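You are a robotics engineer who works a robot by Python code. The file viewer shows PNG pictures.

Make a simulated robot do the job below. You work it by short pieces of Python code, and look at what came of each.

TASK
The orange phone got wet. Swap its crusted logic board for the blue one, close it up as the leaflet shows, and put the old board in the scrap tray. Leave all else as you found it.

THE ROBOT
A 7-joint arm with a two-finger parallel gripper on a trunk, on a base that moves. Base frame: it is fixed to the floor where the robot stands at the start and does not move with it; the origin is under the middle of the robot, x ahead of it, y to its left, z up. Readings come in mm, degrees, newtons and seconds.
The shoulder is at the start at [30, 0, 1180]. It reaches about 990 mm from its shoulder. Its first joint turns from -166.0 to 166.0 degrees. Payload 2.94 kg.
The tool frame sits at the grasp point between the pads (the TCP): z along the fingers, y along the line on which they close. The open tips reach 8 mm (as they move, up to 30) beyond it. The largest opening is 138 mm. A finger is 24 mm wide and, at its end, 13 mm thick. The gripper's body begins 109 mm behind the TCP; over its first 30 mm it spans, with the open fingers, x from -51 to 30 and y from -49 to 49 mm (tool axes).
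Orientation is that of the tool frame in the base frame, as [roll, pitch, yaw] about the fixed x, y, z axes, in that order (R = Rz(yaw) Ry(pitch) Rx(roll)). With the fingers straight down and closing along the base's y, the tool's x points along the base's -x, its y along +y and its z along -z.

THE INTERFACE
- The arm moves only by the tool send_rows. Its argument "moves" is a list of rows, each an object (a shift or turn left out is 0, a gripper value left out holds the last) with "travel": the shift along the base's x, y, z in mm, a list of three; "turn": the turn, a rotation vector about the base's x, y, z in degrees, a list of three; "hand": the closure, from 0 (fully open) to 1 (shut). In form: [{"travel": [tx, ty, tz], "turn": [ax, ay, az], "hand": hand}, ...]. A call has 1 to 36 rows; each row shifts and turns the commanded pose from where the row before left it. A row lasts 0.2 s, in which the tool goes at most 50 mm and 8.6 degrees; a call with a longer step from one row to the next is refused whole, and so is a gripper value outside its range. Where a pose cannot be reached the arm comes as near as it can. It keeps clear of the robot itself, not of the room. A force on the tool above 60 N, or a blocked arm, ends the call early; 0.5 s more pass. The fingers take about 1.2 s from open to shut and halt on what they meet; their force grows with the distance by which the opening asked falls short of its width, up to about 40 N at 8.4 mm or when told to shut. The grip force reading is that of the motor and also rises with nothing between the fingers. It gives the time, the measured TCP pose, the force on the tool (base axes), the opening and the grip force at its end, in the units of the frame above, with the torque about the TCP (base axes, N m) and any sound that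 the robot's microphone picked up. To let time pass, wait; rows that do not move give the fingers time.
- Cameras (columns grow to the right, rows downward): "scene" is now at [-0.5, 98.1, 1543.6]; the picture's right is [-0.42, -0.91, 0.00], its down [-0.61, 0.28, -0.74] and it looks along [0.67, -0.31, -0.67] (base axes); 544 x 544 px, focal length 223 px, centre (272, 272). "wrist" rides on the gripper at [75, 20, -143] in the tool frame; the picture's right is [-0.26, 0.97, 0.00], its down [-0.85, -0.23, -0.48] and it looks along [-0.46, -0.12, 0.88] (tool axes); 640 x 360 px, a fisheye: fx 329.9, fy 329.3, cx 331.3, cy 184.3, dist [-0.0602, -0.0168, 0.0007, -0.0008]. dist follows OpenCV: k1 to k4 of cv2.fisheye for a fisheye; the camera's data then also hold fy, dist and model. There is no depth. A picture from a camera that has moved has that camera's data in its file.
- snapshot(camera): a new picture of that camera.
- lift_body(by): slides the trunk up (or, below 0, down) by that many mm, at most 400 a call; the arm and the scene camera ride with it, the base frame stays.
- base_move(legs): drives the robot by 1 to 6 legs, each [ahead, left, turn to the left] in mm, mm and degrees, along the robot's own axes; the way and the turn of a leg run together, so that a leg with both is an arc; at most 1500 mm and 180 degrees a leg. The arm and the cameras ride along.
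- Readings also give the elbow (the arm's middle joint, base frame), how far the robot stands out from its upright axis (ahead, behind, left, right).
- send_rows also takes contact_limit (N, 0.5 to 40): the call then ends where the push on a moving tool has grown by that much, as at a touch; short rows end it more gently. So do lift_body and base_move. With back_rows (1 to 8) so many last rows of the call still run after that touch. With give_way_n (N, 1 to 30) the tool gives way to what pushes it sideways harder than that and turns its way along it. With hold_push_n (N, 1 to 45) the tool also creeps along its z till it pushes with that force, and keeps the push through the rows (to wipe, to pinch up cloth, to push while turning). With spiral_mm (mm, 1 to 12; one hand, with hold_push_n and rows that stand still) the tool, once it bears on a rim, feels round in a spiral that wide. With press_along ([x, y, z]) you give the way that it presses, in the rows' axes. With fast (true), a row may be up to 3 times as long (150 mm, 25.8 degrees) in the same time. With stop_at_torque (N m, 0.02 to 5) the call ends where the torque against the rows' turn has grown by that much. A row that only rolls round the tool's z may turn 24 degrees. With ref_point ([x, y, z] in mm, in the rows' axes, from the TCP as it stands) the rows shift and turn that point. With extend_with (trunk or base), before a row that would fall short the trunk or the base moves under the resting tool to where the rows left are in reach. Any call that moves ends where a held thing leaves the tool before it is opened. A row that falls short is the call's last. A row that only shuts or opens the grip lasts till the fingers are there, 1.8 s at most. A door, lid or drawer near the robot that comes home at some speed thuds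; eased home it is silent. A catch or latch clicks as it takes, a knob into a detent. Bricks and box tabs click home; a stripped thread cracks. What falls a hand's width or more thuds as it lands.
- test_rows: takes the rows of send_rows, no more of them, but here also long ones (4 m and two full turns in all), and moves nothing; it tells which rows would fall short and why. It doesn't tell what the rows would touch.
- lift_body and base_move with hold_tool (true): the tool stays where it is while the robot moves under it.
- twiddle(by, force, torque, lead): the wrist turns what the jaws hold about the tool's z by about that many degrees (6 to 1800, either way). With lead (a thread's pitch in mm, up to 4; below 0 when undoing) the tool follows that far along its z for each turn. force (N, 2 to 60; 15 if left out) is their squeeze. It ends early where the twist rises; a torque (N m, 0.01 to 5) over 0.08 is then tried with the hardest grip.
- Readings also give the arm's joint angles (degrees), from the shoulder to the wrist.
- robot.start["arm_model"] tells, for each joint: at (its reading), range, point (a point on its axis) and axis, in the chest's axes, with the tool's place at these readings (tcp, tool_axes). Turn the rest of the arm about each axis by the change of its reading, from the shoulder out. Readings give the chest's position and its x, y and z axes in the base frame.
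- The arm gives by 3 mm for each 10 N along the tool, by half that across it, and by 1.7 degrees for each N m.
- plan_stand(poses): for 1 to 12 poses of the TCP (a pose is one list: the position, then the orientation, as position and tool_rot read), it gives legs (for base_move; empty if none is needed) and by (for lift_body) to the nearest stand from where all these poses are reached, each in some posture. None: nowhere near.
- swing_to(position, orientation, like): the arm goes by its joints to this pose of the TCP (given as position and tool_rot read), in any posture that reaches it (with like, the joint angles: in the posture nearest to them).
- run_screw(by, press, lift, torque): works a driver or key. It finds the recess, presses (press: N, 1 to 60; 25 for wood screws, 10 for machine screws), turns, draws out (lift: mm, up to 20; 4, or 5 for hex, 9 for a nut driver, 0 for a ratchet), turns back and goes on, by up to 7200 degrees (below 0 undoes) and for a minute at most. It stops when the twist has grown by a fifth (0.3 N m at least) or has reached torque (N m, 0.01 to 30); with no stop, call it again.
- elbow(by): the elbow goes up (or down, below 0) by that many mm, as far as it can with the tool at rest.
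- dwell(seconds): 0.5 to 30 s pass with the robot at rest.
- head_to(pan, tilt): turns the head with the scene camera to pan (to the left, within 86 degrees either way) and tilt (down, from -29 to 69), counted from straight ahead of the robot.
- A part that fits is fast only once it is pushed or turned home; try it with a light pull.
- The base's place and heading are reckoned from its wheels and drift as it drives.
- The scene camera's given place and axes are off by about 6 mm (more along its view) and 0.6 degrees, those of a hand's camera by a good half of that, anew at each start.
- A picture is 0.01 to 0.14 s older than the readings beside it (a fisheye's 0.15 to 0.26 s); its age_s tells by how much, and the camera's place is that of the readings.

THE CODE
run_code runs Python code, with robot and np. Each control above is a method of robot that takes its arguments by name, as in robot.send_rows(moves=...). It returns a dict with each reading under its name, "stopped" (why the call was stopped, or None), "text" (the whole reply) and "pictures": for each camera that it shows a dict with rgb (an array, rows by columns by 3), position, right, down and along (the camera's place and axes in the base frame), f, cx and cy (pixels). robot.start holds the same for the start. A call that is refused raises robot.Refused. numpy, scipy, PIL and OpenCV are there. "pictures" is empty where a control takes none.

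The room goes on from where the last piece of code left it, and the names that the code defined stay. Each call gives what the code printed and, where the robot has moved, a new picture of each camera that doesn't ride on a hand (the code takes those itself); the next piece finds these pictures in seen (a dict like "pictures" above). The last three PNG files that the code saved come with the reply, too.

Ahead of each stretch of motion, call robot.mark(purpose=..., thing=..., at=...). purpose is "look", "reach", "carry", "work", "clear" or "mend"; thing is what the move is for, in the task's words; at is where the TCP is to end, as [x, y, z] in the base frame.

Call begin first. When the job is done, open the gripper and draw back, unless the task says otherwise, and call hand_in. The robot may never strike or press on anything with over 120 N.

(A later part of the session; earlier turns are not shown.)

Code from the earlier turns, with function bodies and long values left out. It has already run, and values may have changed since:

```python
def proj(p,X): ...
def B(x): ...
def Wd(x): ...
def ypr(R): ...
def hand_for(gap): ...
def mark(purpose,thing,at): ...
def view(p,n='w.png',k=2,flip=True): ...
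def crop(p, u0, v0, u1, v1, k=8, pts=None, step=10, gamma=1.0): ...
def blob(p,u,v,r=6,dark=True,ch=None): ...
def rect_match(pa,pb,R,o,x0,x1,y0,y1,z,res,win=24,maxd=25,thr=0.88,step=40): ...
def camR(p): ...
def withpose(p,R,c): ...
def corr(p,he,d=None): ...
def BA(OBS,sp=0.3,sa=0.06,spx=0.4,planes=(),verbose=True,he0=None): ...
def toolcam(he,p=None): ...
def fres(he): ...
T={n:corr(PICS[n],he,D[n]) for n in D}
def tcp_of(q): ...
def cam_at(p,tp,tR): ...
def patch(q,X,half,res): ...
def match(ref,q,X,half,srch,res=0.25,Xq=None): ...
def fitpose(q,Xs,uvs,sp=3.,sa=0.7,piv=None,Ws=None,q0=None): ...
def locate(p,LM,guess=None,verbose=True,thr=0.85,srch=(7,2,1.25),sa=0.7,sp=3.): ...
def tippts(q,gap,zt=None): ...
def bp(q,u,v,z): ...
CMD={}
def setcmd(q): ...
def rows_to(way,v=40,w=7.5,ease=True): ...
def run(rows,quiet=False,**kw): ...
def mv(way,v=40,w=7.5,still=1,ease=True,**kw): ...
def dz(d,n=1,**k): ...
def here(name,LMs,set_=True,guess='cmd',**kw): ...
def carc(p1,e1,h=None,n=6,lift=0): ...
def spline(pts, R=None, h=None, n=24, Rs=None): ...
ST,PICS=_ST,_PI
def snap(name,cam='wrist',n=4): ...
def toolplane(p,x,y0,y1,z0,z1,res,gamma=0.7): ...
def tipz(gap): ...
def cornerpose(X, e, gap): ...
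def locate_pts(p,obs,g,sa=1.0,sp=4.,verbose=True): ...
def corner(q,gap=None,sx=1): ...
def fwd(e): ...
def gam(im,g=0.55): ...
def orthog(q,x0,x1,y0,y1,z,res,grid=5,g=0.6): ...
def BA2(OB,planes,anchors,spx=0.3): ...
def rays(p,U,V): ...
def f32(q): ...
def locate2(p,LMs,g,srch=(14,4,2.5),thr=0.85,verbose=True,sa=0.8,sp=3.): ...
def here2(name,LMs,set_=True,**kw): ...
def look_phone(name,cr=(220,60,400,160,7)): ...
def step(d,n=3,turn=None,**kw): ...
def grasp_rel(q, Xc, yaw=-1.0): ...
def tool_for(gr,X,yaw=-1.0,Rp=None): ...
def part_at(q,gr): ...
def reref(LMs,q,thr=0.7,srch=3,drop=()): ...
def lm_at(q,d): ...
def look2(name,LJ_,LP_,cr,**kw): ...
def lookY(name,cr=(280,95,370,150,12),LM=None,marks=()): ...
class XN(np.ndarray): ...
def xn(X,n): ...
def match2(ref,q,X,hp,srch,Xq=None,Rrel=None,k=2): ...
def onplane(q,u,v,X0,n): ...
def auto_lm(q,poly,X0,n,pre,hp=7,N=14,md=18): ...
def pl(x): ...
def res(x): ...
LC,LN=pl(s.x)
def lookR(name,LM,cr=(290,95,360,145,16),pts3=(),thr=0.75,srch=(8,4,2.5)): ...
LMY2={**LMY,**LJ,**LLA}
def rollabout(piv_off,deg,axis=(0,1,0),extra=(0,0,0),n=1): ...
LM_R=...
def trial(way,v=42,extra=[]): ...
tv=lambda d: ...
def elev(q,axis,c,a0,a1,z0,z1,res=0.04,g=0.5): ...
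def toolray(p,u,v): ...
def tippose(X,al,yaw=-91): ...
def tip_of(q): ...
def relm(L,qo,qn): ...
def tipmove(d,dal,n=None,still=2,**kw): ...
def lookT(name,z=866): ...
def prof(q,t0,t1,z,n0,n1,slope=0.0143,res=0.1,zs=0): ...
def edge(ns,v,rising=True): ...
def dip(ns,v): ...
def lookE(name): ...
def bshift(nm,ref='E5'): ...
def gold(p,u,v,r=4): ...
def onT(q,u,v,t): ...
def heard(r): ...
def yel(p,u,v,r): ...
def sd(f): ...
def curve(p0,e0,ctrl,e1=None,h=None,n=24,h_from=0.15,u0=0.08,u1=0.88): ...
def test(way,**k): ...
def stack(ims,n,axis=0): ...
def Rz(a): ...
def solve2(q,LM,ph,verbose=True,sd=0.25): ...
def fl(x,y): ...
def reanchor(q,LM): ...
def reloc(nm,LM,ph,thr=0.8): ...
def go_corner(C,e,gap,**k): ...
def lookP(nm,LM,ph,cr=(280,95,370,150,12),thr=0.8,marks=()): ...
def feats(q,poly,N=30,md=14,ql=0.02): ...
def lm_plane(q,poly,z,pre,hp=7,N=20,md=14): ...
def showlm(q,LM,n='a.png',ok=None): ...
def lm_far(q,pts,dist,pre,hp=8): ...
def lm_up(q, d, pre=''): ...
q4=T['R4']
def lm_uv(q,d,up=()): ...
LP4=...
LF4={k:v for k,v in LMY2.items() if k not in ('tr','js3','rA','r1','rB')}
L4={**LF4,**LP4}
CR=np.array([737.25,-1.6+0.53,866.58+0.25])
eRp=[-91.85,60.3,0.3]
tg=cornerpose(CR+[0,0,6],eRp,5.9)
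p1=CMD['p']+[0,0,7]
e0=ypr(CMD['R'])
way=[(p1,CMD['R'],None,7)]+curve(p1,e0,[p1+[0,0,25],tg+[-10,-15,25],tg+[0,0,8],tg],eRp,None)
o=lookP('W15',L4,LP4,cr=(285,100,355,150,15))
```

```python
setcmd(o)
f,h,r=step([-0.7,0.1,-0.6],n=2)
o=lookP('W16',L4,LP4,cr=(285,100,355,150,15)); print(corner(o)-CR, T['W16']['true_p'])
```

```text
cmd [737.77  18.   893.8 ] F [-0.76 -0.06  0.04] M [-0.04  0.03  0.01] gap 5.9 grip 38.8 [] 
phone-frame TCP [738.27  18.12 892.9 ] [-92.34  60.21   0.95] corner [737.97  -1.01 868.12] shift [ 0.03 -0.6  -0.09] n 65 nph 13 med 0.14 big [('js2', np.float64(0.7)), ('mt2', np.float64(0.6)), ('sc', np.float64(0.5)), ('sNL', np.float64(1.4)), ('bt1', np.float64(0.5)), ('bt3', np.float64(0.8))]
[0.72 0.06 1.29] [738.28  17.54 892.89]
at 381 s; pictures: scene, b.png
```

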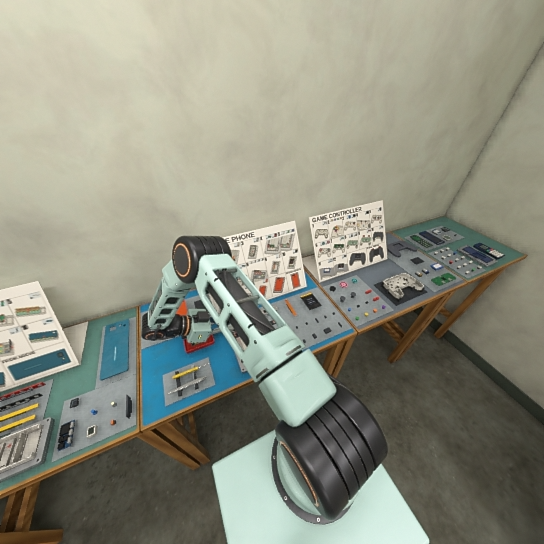

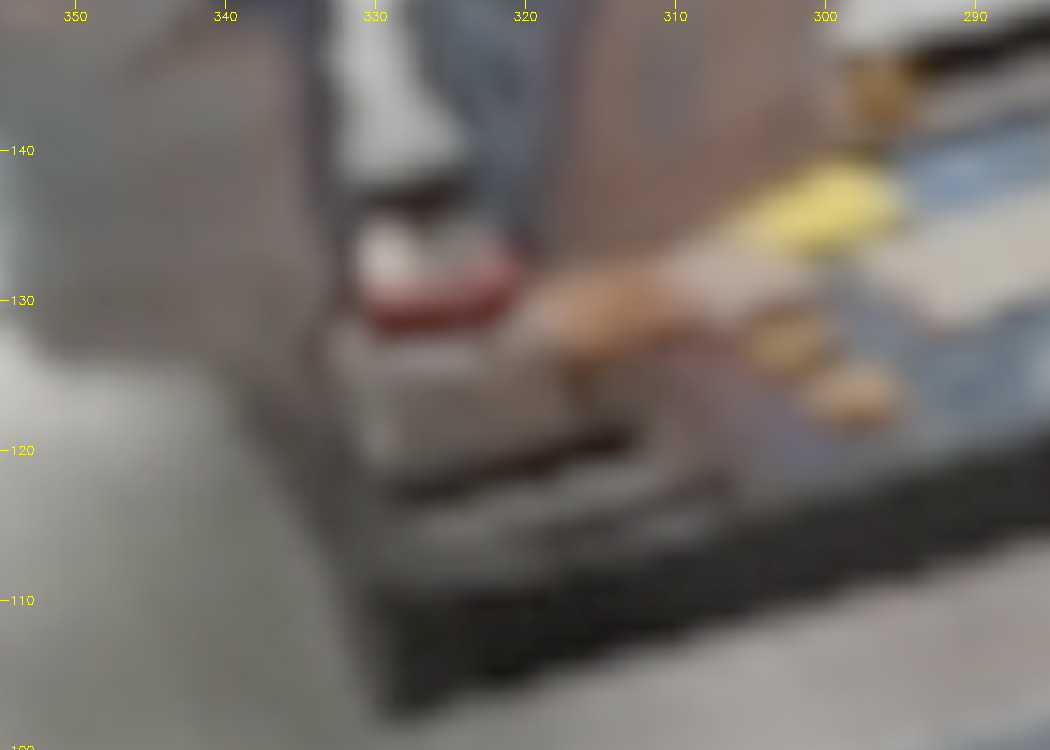

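```python
f,h,r=step([-0.55,0.0,-0.8],n=2)
o=lookP('W17',L4,LP4,cr=(285,100,355,150,15)); print(corner(o)-CR, T['W17']['true_p'])
```

```text
cmd [737.22  18.   893.  ] F [0.08 0.27 0.29] M [ 0.02 -0.    0.  ] gap 5.9 grip 38.5 ['heard: snap'] 
phone-frame TCP [737.23  18.09 892.83] [-92.46  60.17   1.03] corner [736.93  -1.02 868.04] shift [ 0.22 -0.28  0.01] n 66 nph 13 med 0.12 big [('js2', np.float64(0.7)), ('mt2', np.float64(0.6)), ('sc', np.float64(0.6)), ('sNL', np.float64(1.1)), ('gNL', np.float64(0.5))]
[-0.32  0.05  1.21] [737.41  17.96 892.84]
at 382 s; pictures: scene, b.png
```

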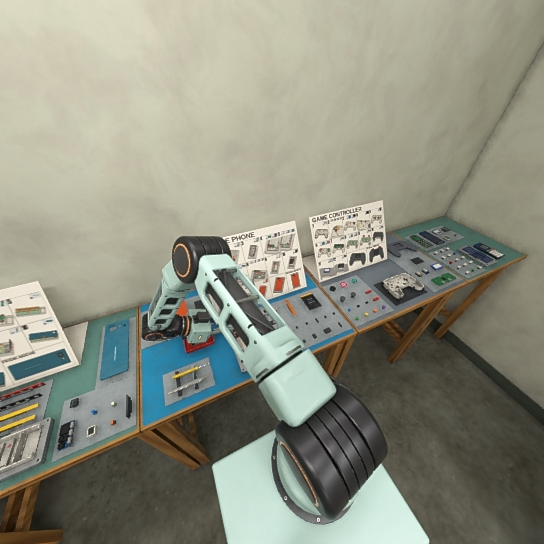

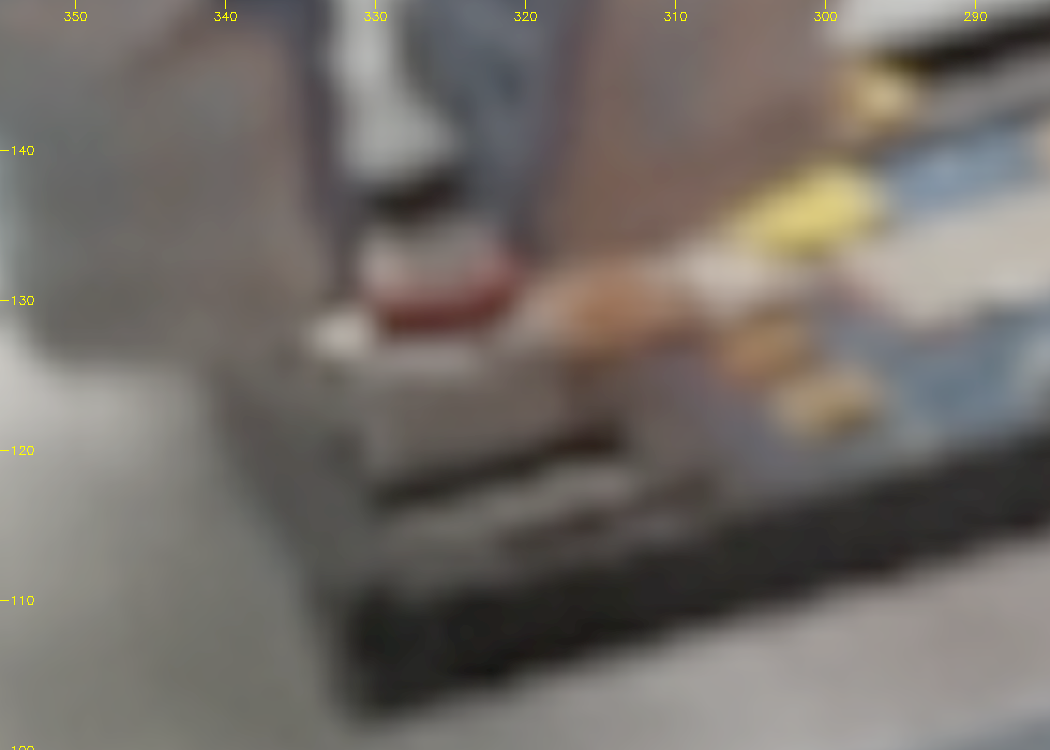

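```python
mark('work','red camera',CMD['p']+[0,0,-2.5])
f,h,r=step([0.15,0.0,-2.5],n=3)
o=lookP('W18',L4,LP4,cr=(285,100,355,150,15)); print(corner(o)-CR, T['W18']['true_p'])
stack([crop(PICS[n],295,102,345,142,14,gamma=0.6) for n in ['R4','W18']],'b.png')
```

```text
cmd [737.37  18.   890.5 ] F [ 0.84 -0.32  2.77] M [-0.09 -0.   -0.01] gap 5.9 grip 38.9 [] 
phone-frame TCP [737.5   17.83 891.58] [-92.55  60.31   1.09] corner [737.19  -1.35 866.84] shift [-0.44 -0.03  0.08] n 66 nph 13 med 0.12 big [('js1', np.float64(0.7)), ('js2', np.float64(0.7)), ('mt2', np.float64(0.5)), ('sc', np.float64(0.7)), ('sNL', np.float64(0.7)), ('bt2', np.float64(0.7)), ('bt3', np.float64(1.2)), ('vib', np.float64(0.6)), ('bayN', np.float64(0.7)), ('sim', np.float64(0.6))]
[-0.06 -0.28  0.01] [737.08  17.83 891.56]
at 383 s; pictures: scene, b.png
```

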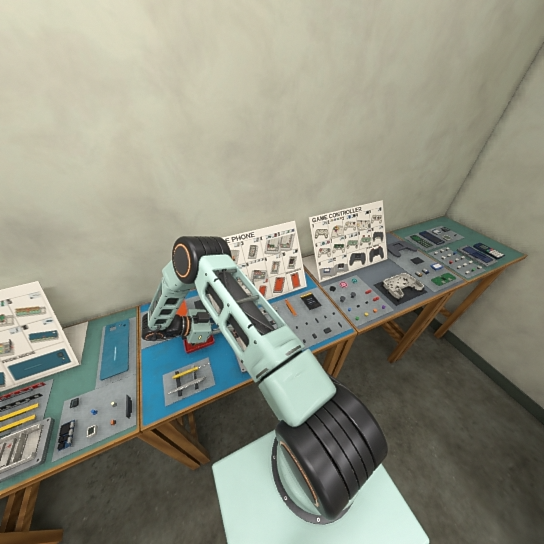

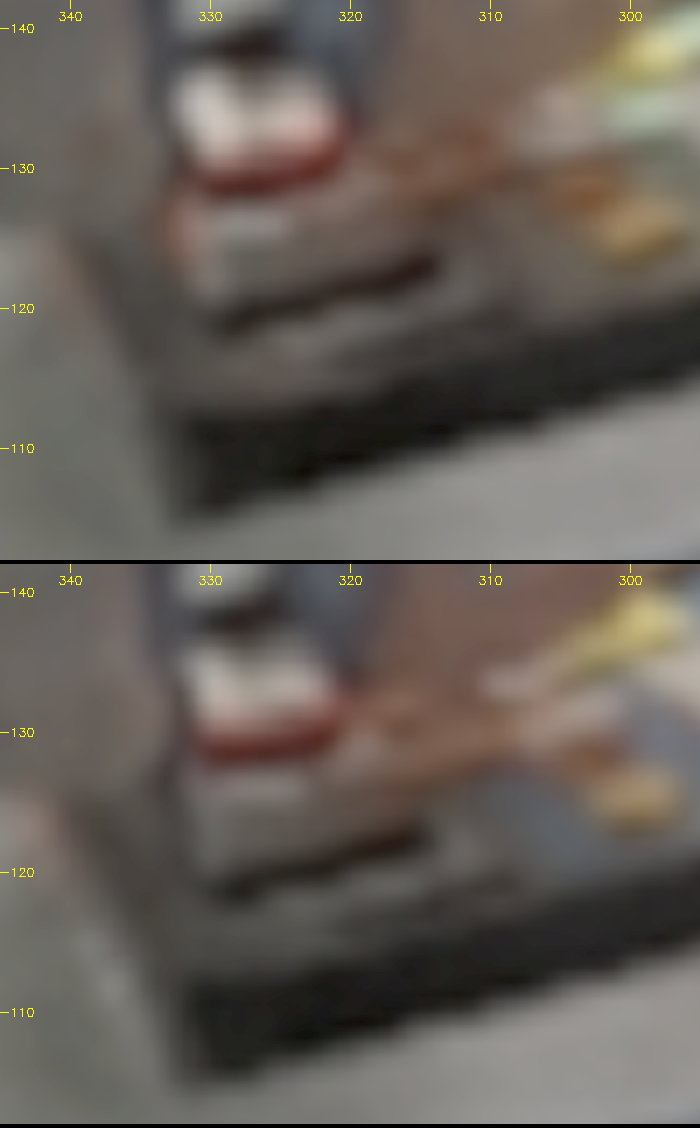

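```python
mark('work','red camera',CMD['p']+[0,0,2.6])
f,h,r=step([0,0.0,2.7],n=3)
o=lookP('W19',L4,LP4,cr=(285,100,355,150,15)); print(corner(o)-CR, T['W19']['true_p'])
stack([crop(PICS[n],295,100,345,142,14,gamma=0.6) for n in ['W18','W19']],'b.png')
for n in ['W16','W17','W18','W19']:
    print(n,{k:np.round(np.array(T[n]['obs'][k])-proj(T[n],Wd(np.array(L4[k][1]))),2) for k in ['pc','bayL','bt1','sFL'] if k in T[n]['obs']})
```

```text
cmd [737.37  18.   893.2 ] F [-0.02 -0.61 -0.82] M [-0.02 -0.04  0.02] gap 5.9 grip 38.6 [] 
phone-frame TCP [737.81  17.71 893.51] [-91.98  60.05   0.39] corner [737.34  -1.34 868.68] shift [-0.58 -0.17  0.15] n 62 nph 8 med 0.13 big [('js2', np.float64(0.8)), ('sc', np.float64(0.5)), ('sNL', np.float64(1.1)), ('bayN', np.float64(0.8)), ('sim', np.float64(1.1))]
[ 0.09 -0.27  1.85] [737.22  17.69 893.47]
W16 {'pc': array([0.23, 0.03]), 'bayL': array([0.49, 0.05]), 'bt1': array([-0.27,  0.37])}
W17 {'pc': array([ 0.33, -0.04]), 'bayL': array([0.48, 0.02]), 'bt1': array([0.5 , 0.25]), 'sFL': array([ 0.27, -0.04])}
W18 {'pc': array([-1.07,  0.32]), 'bayL': array([-0.46,  0.12]), 'bt1': array([-0.5 ,  0.19]), 'sFL': array([0.11, 0.06])}
W19 {'pc': array([-1.3 ,  0.12]), 'sFL': array([0.16, 0.02])}
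at 384 s; pictures: scene, b.png
```

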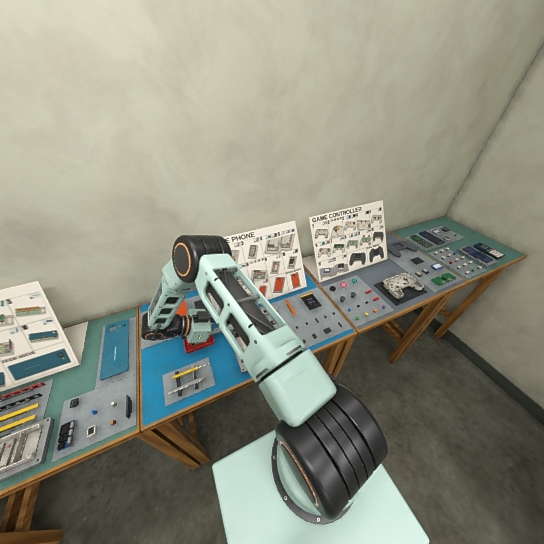

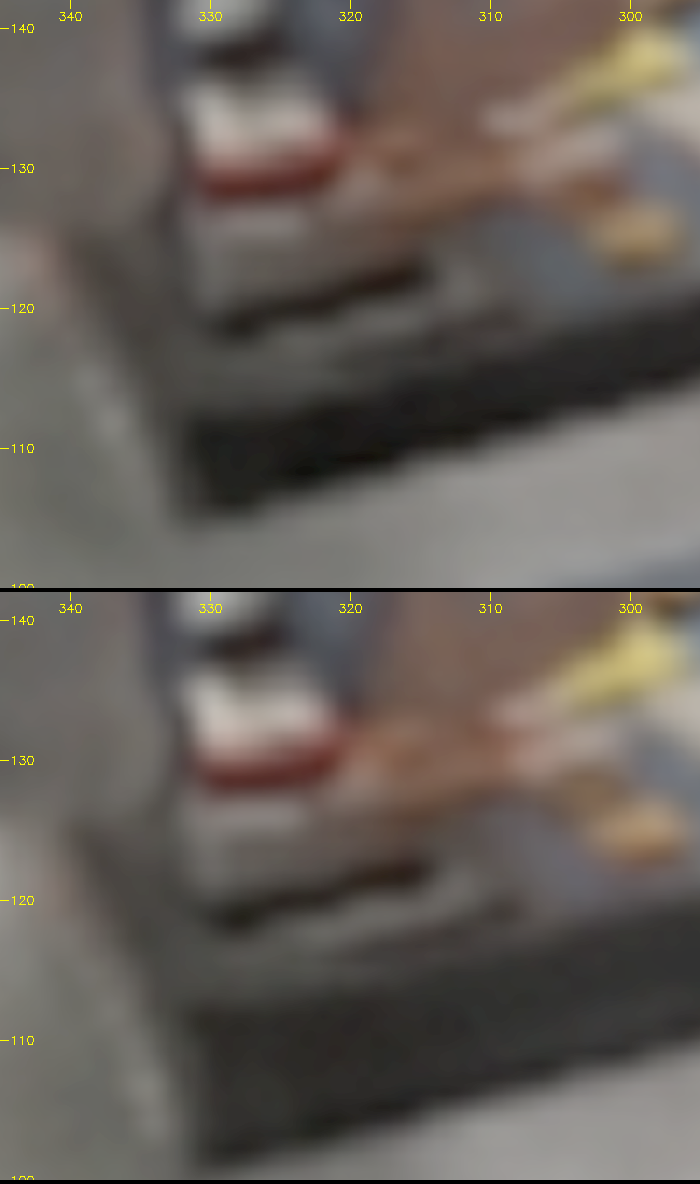

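```python
for nm in ['U5','U6','U7','U8','U9','U10','U11']:
    q=T[nm]; print(nm,q['true_p'],ypr(q['true_R']),corner(q),q['gap'],q['true_p']-q['tp'])
f,h,r=step([0,0.0,-1.9],n=2)
mark('clear','red camera',CMD['p']+[0,0,10])
r=run([{'hand':hand_for(10)}],quiet=True); print(r['finger_gap'],heard(r))
eU=ypr(T['U10']['true_R']); tgU=T['U10']['true_p']+[0,0,8]
p1=CMD['p']+[0,0,8]; e0=ypr(CMD['R'])
way=[(p1,CMD['R'],None,8)]+curve(p1,e0,[p1+[0,0,15],tgU+[10,15,20],tgU],eU,hand_for(13))
mark('reach','blue camera',tgU)
r=mv(way,v=35,still=2)
q=lookR('W20',LM_R)
view(PICS['U10'],'a.png'); view(PICS['W20'],'w.png')
```

```text
U5 [737.18  27.49 895.4 ] [-90.61  60.01  -0.57] [736.68   8.01 870.3 ] 11.6 [-0.29 -0.55 -0.6 ]
U6 [737.82  28.56 891.61] [-91.31  60.42   0.17] [737.46   9.2  866.82] 7.6 [ 0.33  0.21 -1.59]
U7 [738.63  28.36 891.93] [-90.71  60.11  -0.83] [737.97   9.14 867.03] 7.6 [-1.03  1.61 -1.57]
U8 [738.79  28.64 904.49] [-91.22  60.12   0.1 ] [738.43   9.41 879.59] 7.6 [0.84 0.06 0.59]
U9 [ 651.93 -132.95  893.03] [-90.77  60.35  -0.3 ] [ 651.51 -152.28  868.21] 7.6 [-2.04  2.22 -0.77]
U10 [ 653.36 -133.8   889.48] [-90.83  60.36  -0.27] [ 652.94 -153.14  864.67] 7.6 [ 0.06  1.95 -1.62]
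U11 [ 652.72 -133.34  896.46] [-90.42  59.75  -0.72] [ 652.2  -152.73  871.26] 12.0 [-1.04  2.19 -1.54]
cmd [737.37  18.   891.3 ] F [-0.13 -0.04  0.61] M [-0.01  0.05 -0.01] gap 5.9 grip 38.5 [] 
9.9 []
t 387.7 p [ 652.73 -134.76  898.3 ] ypr [-89.7  60.3  -0.8] F [ 0.22  0.37 -0.1 ] M [-0.03 -0.01  0.04] gap 12.7 grip 0.0 stop None
    ['mean force: [0.07, -0.14, -0.41]', "joints allow a turn about the tool's z of: [210.0, -170.0]"]
    cmd [ 653.36 -133.8   897.48] [-90.83  60.36  -0.27] est [ 651.97 -134.09  898.1 ]
true [ 651.7  -133.91  898.4 ] [-90.37  60.53  -1.14] corner [ 650.98 -153.69  873.44] | -read [-1.04  0.85  0.1 ] | n 28 med 0.2 bad ['r3j'] sd [0.14 0.15 0.12]
at 388 s; pictures: scene, b.png, a.png, w.png
```

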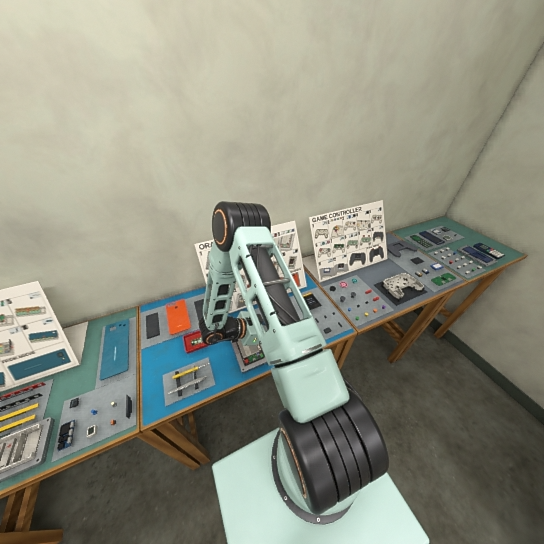

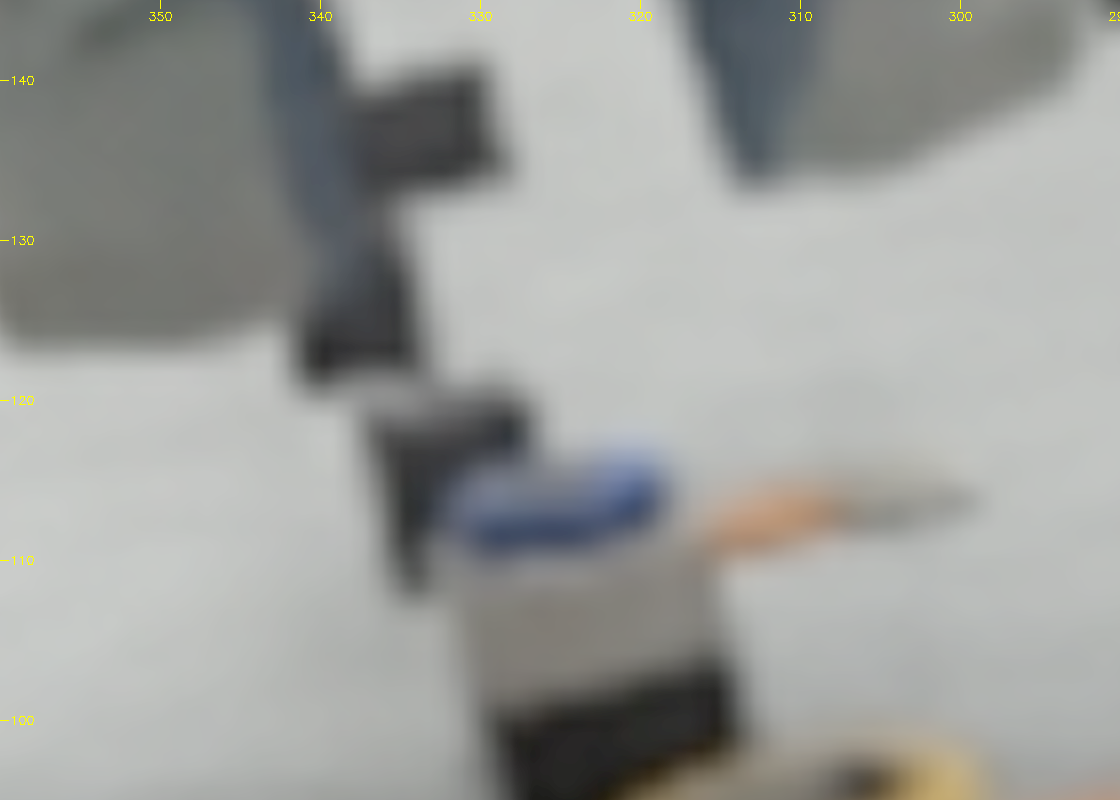

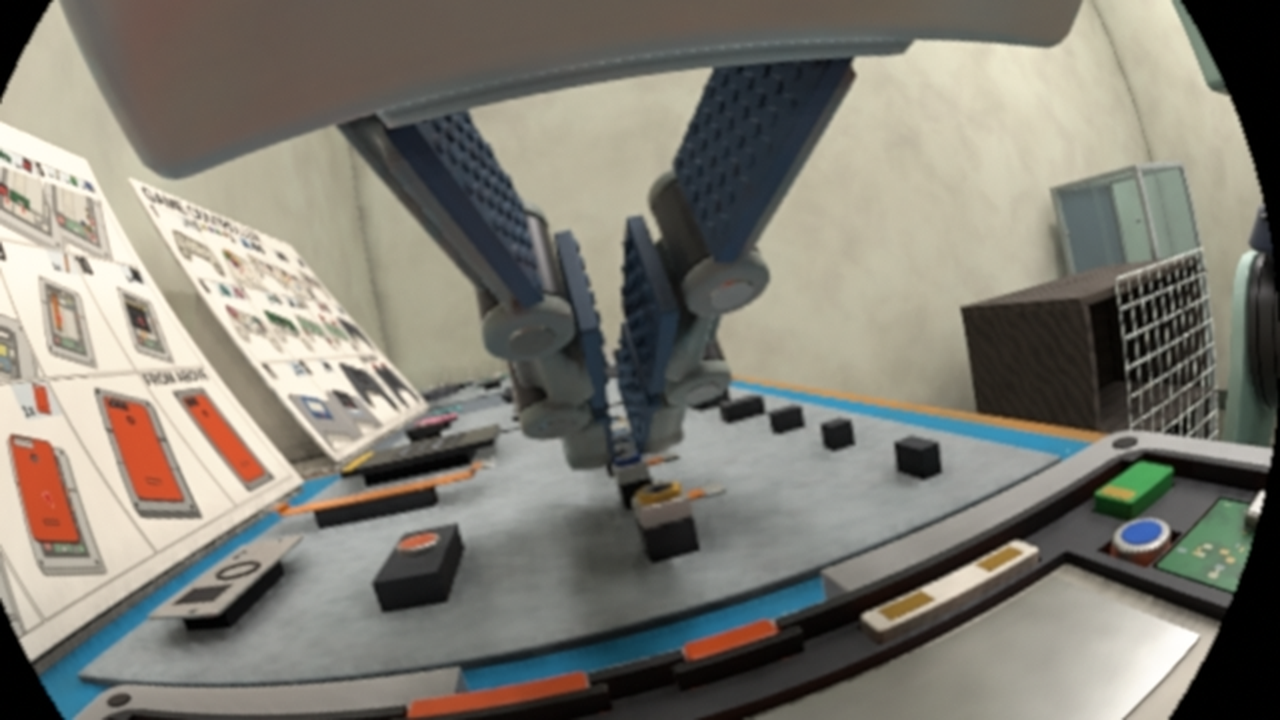

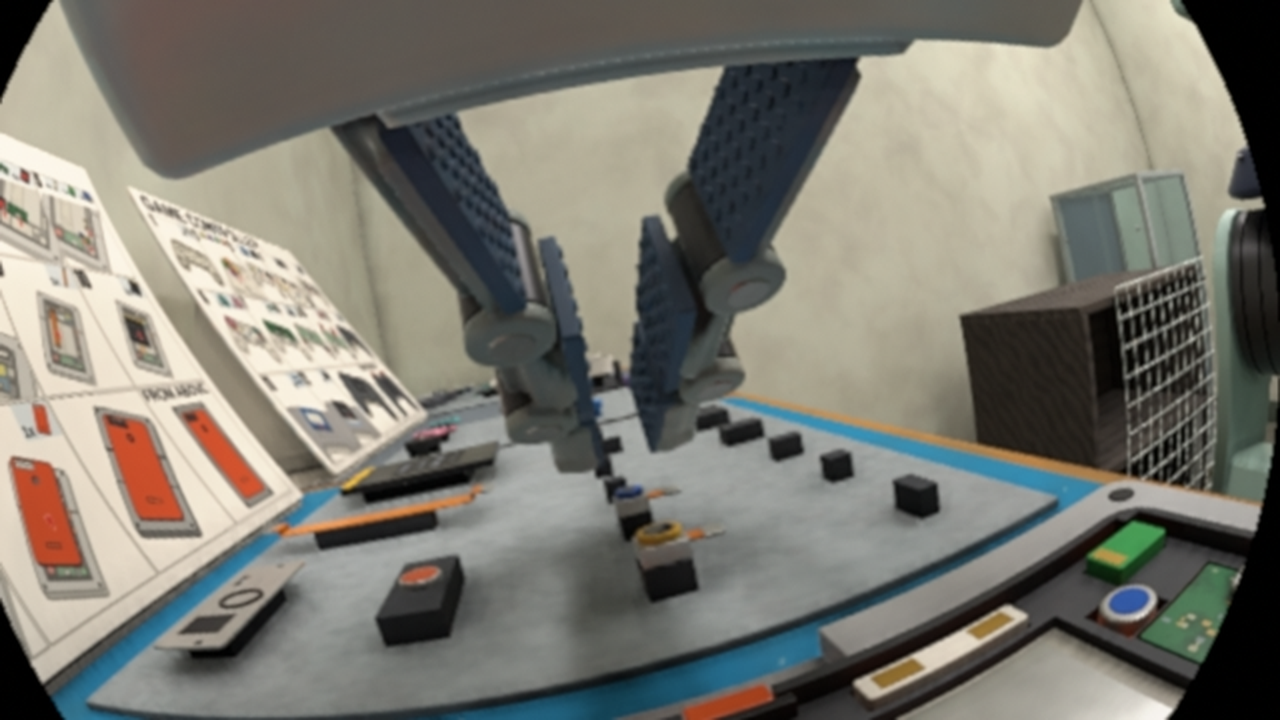

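```python
qU=T['U10']
LU={**lm_up(qU,{'r1':((918,457),855.5,14),'r2':((838,433),855.5,11),'r3':((786,418),855.5,10),'yc':((662,500),864,13),'yr':((670,542),854,14),
  'sn':((420,543),862,12),'sr':((415,592),855,18),'fx':((478,468),862,8),'fr':((432,497),853,8),'fl':((320,517),853,8),'pr':((210,615),854,12)}),
  **lm_at(qU,{'js':(fl(1125,442),863.6,9),'js2':(fl(120,700),863.6,8),'mat':(fl(84,676),850.8,8),'jg':(fl(825,572),863.6,7),'jg2':(fl(460,670),863.6,6),'pl':(fl(238,570),862,10)}),
  **auto_lm(qU,[(10,200),(95,190),(280,480),(30,610),(10,600)],LC,LN,'g',N=14),**auto_lm(qU,[(150,200),(260,250),(410,400),(335,450)],LC,LN,'h',N=6),
  **lm_far(qU,[(965,310),(1055,190),(1140,168),(1120,280),(1088,305)],2200,'f')}
for nm in ['U9','U10','U11','W20']:
    print(nm,end=' '); qq=locate2(dict(PICS[nm]),LU,T[nm],thr=0.8,srch=(6,3,2.5))
T['W20']=qq; setcmd(qq)
tg=qU['true_p'].copy(); Ru=qU['true_R'].copy()
mark('reach','blue camera',tg)
r=mv([(tg+[-0.5,0.,3.5],Ru,None),(tg+[-0.3,0.,0.25],Ru,None)],v=4,still=2,contact_limit=4)
q=lookR('W21',LU)
print(corner(q,7.6)-corner(qU), ypr(q['true_R'])-eU)
stack([crop(PICS[n],295,108,355,145,14,gamma=0.6) for n in ['U10','W21']],'b.png')
```

```text
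U9 true [ 651.95 -132.98  893.1 ] [-90.74  60.36  -0.36] corner [ 651.52 -152.31  868.29] | -read [-2.02  2.19 -0.7 ] | n 40 med 0.09 bad ['jg', 'jg2'] sd [0.06 0.11 0.05]
U10 true [ 653.36 -133.8   889.48] [-90.83  60.36  -0.27] corner [ 652.94 -153.14  864.67] | -read [ 0.06  1.95 -1.62] | n 41 med 0.0 bad [] sd [0.06 0.09 0.04]
U11 true [ 652.6  -133.55  896.5 ] [-90.34  59.79  -0.78] corner [ 652.08 -152.96  871.31] | -read [-1.16  1.98 -1.5 ] | n 37 med 0.09 bad ['fx', 'pr'] sd [0.08 0.12 0.07]
W20 true [ 651.49 -134.38  898.4 ] [-90.24  60.56  -1.15] corner [ 650.82 -154.17  873.45] | -read [-1.24  0.39  0.1 ] | n 38 med 0.1 bad ['fx', 'pr'] sd [0.08 0.11 0.06]
t 389.1 p [ 654.86 -133.39  889.9 ] ypr [-89.7  60.3  -0.8] F [-0.48 -0.13  0.3 ] M [-0.01  0.02 -0.01] gap 12.7 grip 0.1 stop None
    ['mean force: [-0.25, 0.27, -0.21]', "joints allow a turn about the tool's z of: [170.0, -170.0]"]
    cmd [ 653.06 -133.8   889.73] [-90.83  60.36  -0.27] est [ 653.62 -133.    890.  ]
true [ 653.67 -133.13  888.61] [-89.83  60.55  -1.04] corner [ 653.19 -152.93  863.65] | -read [-1.19  0.25 -1.29] | n 41 med 0.08 bad [] sd [0.06 0.11 0.05]
[ 0.26  0.58 -0.8 ] [ 1.    0.2  -0.77]
at 389 s; pictures: scene, b.png
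```

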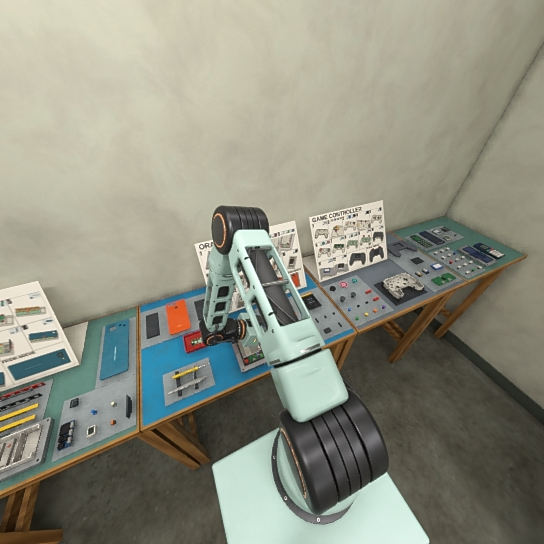

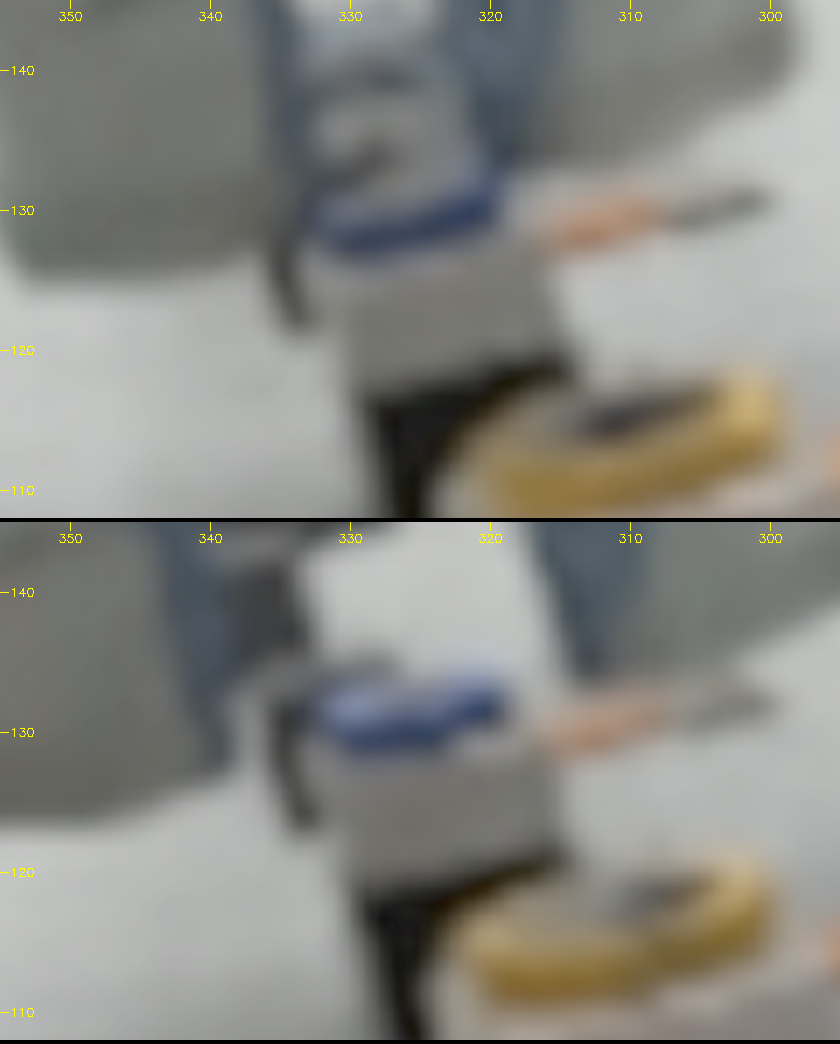

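```python
setcmd(q)
f,h,r=step([0,-0.1,0.75],n=1)
q=lookR('W22',LU)
print(corner(q,7.6)-corner(qU), ypr(q['true_R'])-eU)
stack([crop(PICS[n],295,108,355,145,14,gamma=0.6) for n in ['U10','W22']],'b.png')
```

```text
cmd [ 653.67 -133.23  889.36] F [-0.04 -0.46  0.11] M [-0.02  0.    0.02] gap 12.7 grip 0.1 [] 
true [ 653.67 -133.06  888.78] [-89.86  60.52  -1.  ] corner [ 653.2  -152.84  863.82] | -read [-1.09  0.35 -1.22] | n 41 med 0.08 bad [] sd [0.06 0.1  0.05]
[ 0.27  0.67 -0.64] [ 0.97  0.16 -0.73]
at 390 s; pictures: scene, b.png
```

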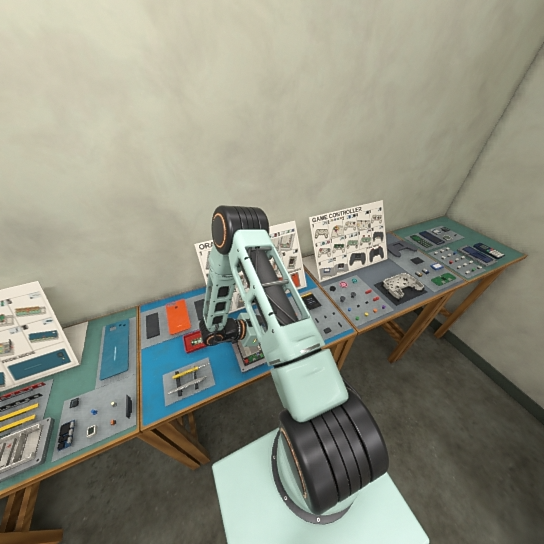

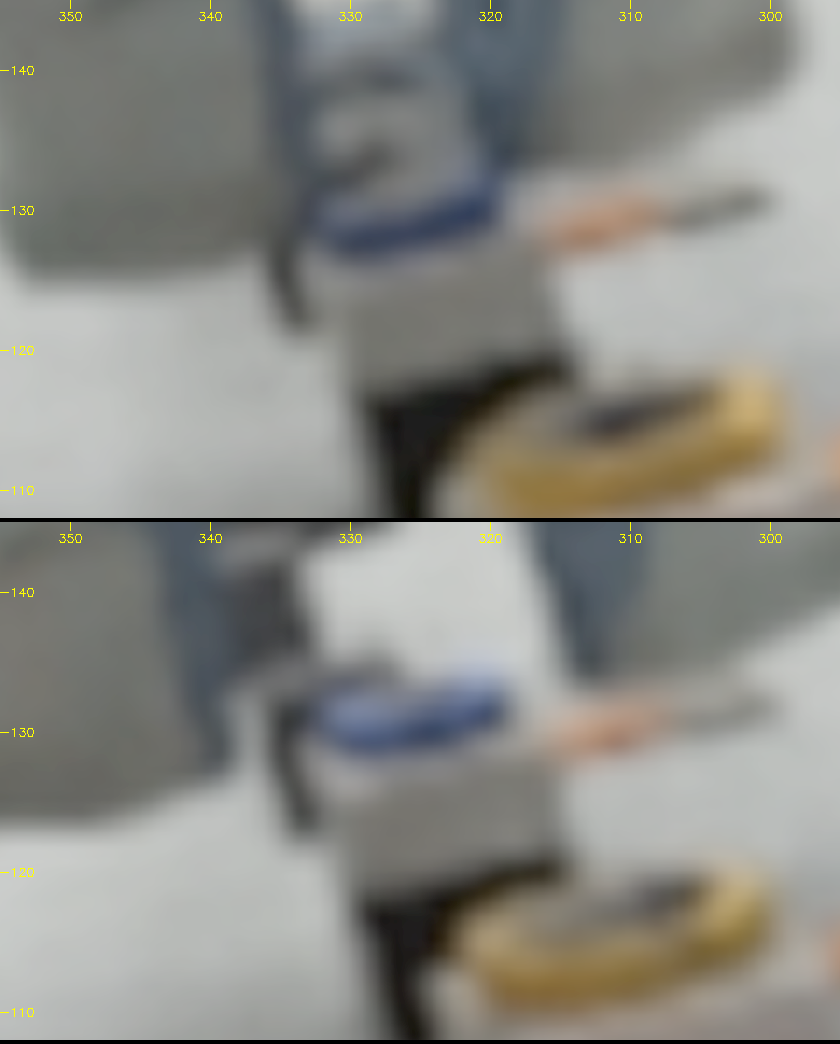

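```python
f,h,r=step([0,-0.1,0.4],n=1)
q=lookR('W23',LU)
print(corner(q,7.6)-corner(qU), ypr(q['true_R'])-eU)
stack([crop(PICS[n],295,108,355,145,14,gamma=0.6) for n in ['U10','W23']],'b.png')
```

```text
cmd [ 653.67 -133.33  889.76] F [ 0.12 -0.49  0.  ] M [-0.01 -0.    0.  ] gap 12.7 grip 0.0 [] 
true [ 653.68 -133.02  889.89] [-89.89  60.51  -0.97] corner [ 653.21 -152.79  864.92] | -read [-1.53  1.73 -1.71] | n 41 med 0.05 bad [] sd [0.06 0.1  0.04]
[0.28 0.72 0.47] [ 0.94  0.16 -0.7 ]
at 391 s; pictures: scene, b.png
```

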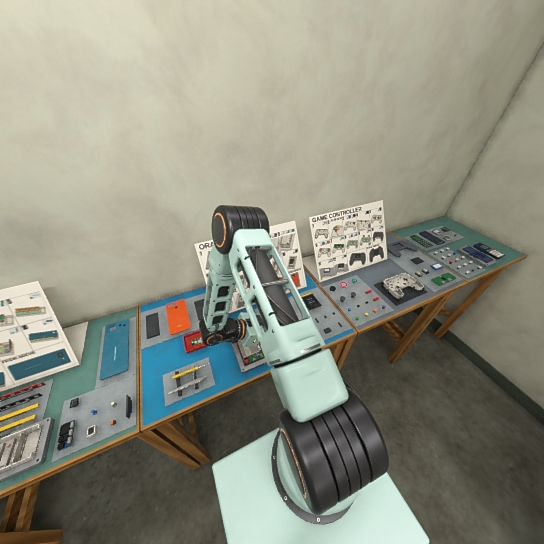

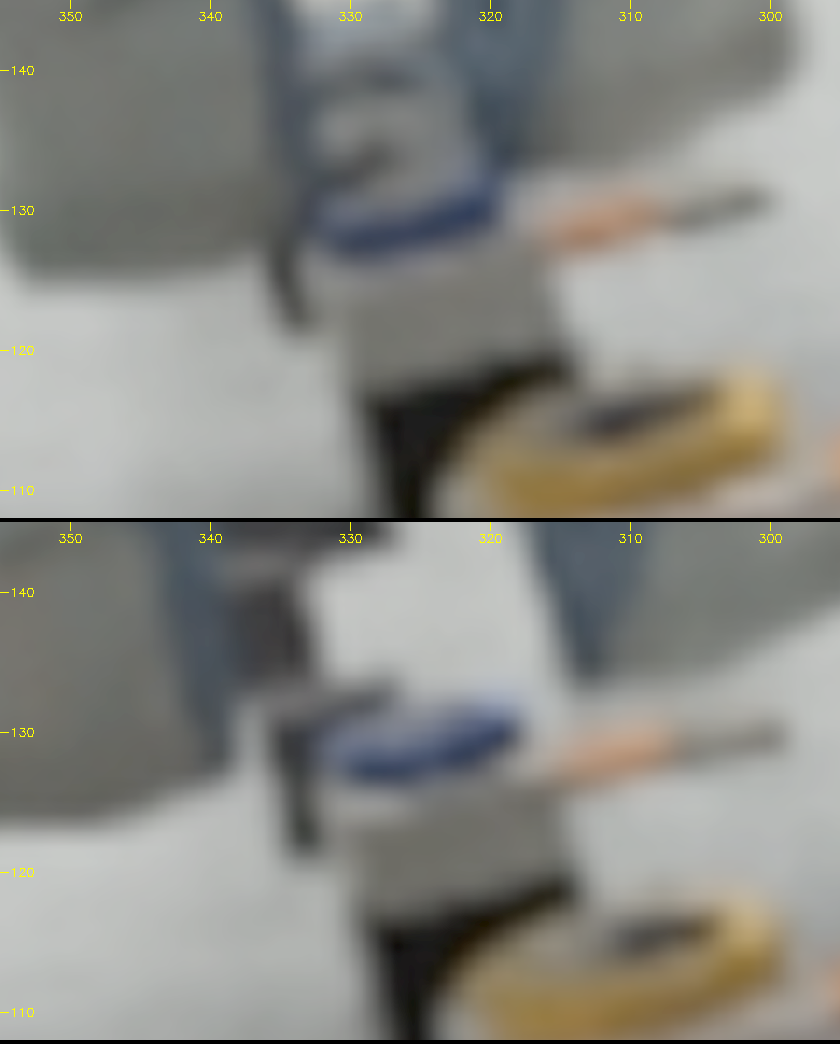

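```python
f,h,r=step([-0.1,-1.0,-0.55],n=1)
q=lookR('W24',LU)
print(corner(q,7.6)-corner(qU), ypr(q['true_R'])-eU)
stack([crop(PICS[n],295,108,355,145,14,gamma=0.6) for n in ['U10','W24']],'b.png')
```

```text
cmd [ 653.57 -134.33  889.21] F [-0.25  0.31 -0.13] M [ 0.02 -0.    0.04] gap 12.7 grip 0.1 [] 
true [ 654.04 -134.39  888.79] [-89.84  60.53  -1.02] corner [ 653.57 -154.18  863.83] | -read [-0.97  0.4  -0.51] | n 41 med 0.08 bad [] sd [0.06 0.1  0.04]
[ 0.64 -0.66 -0.62] [ 0.99  0.18 -0.75]
at 391 s; pictures: scene, b.png
```

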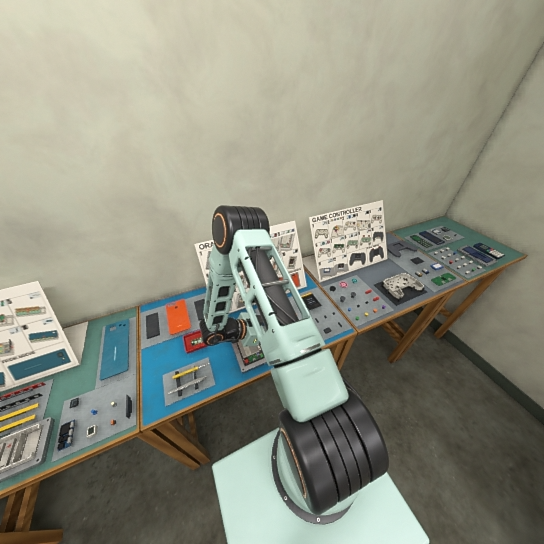

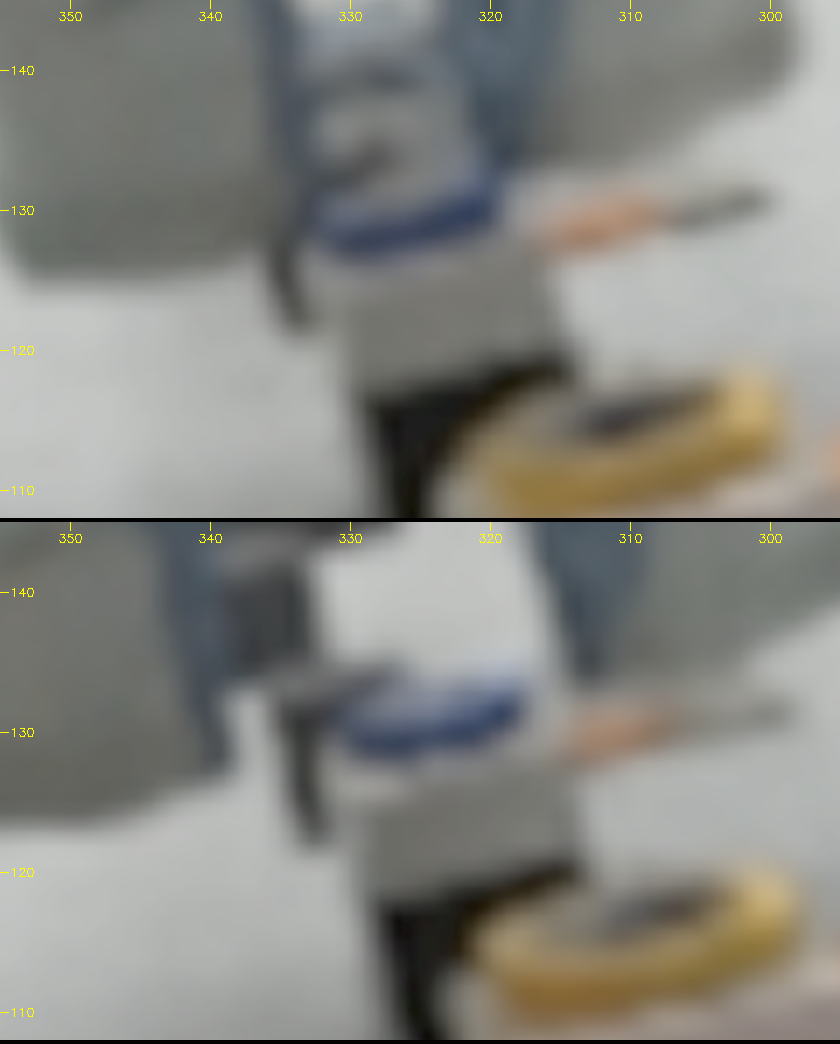

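```python
r=run([{'hand':hand_for(3)},{},{}])
q=lookR('W25',LU)
print(corner(q)-corner(qU), ypr(q['true_R'])-eU)
stack([crop(PICS[n],295,112,345,142,14,gamma=0.6) for n in ['U6','U10','W25']],'b.png')
```

```text
t 392.2 p [ 655.11 -134.77  889.5 ] ypr [-90.1  59.8  -0.5] F [-0.75 -0.3   0.9 ] M [-0.    0.01 -0.01] gap 7.3 grip 33.5 stop None
    ['mean force: [-0.07, 0.29, 0.55]', "joints allow a turn about the tool's z of: [170.0, -170.0]"]
    cmd [ 653.57 -134.33  889.21] [-89.83  60.55  -1.04] est [ 653.92 -134.51  888.21]
true [ 654.05 -134.44  888.88] [-89.93  60.44  -0.92] corner [ 653.61 -153.78  864.11] | -read [-1.06  0.33 -0.62] | n 41 med 0.06 bad [] sd [0.06 0.1  0.04]
[ 0.67 -0.64 -0.55] [ 0.9   0.08 -0.65]
at 392 s; pictures: scene, b.png
```

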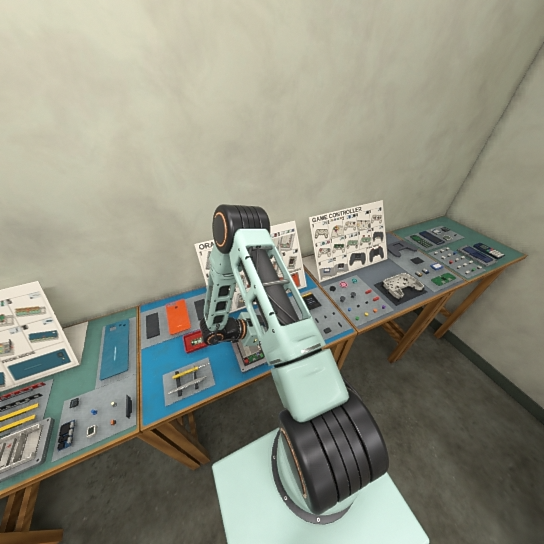

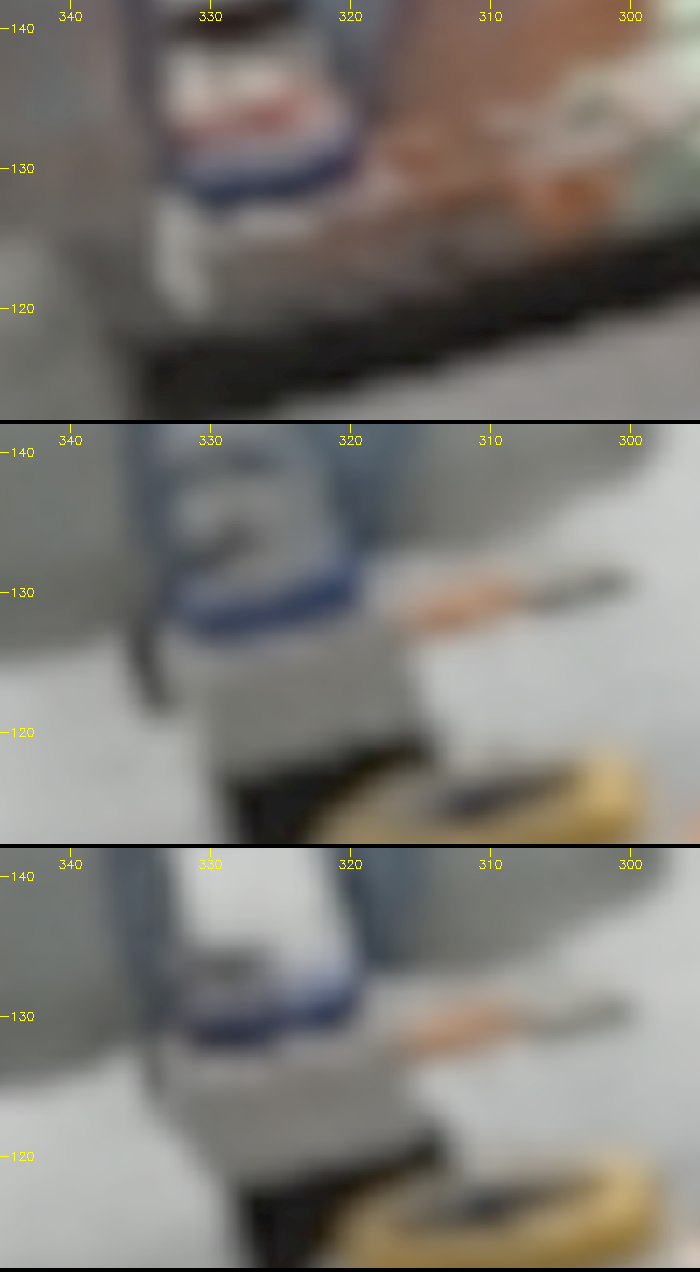

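```python
setcmd(q)
LPU=reanchor(T['U6'],LP4); LFU=reanchor(T['U6'],LF4); L6={**LFU,**LPU}
showlm(T['U6'],L6,'a.png')
CU=corner(T['U6'])+[0,-0.64,-0.45]; eUp=[-90.4,60.44,-0.5]
# the arm tends to land about 0.7 deg right in yaw and 1 deg up in roll here
tg=cornerpose(CU+[0,0.5,5],[-89.9,60.5,-1.0],7.3)
p1=CMD['p']+[0,0,8]; e0=ypr(CMD['R'])
way=[(p1,CMD['R'],None,8)]+curve(p1,e0,[p1+[0,0,22],tg+[-8,-12,25],tg+[0,0,8],tg],[-89.9,60.5,-1.0],None)
mark('carry','blue camera',tg)
r=mv(way,v=35,still=2)
o=lookP('W26',L6,LPU,cr=(285,100,355,150,15)); print(corner(o)-CU, T['W26']['true_p'])
```

```text
t 394.4 p [738.7   28.88 896.8 ] ypr [-89.9  60.   -0.6] F [-0.02 -0.73  0.4 ] M [ 0.03 -0.01 -0.01] gap 7.3 grip 33.5 stop None
    ['mean force: [0.38, 0.38, -0.41]', "joints allow a turn about the tool's z of: [210.0, -160.0]"]
    cmd [737.93  28.43 896.11] [-89.9  60.5  -1. ] est [737.64  29.2  896.18]
phone-frame TCP [738.07  29.43 896.55] [-90.47  60.22  -0.75] corner [737.53  10.18 871.71] shift [ 0.16 -0.26  0.11] n 68 nph 13 med 0.11 big [('sFL', np.float64(0.7)), ('gFL', np.float64(0.6)), ('r3', np.float64(0.6)), ('bayR', np.float64(0.7)), ('bt2', np.float64(1.1)), ('bt3', np.float64(0.7)), ('pcb', np.float64(0.8)), ('bayN', np.float64(0.9))]
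[0.07 1.62 5.34] [738.17  29.4  896.57]
at 394 s; pictures: scene, a.png, b.png
```

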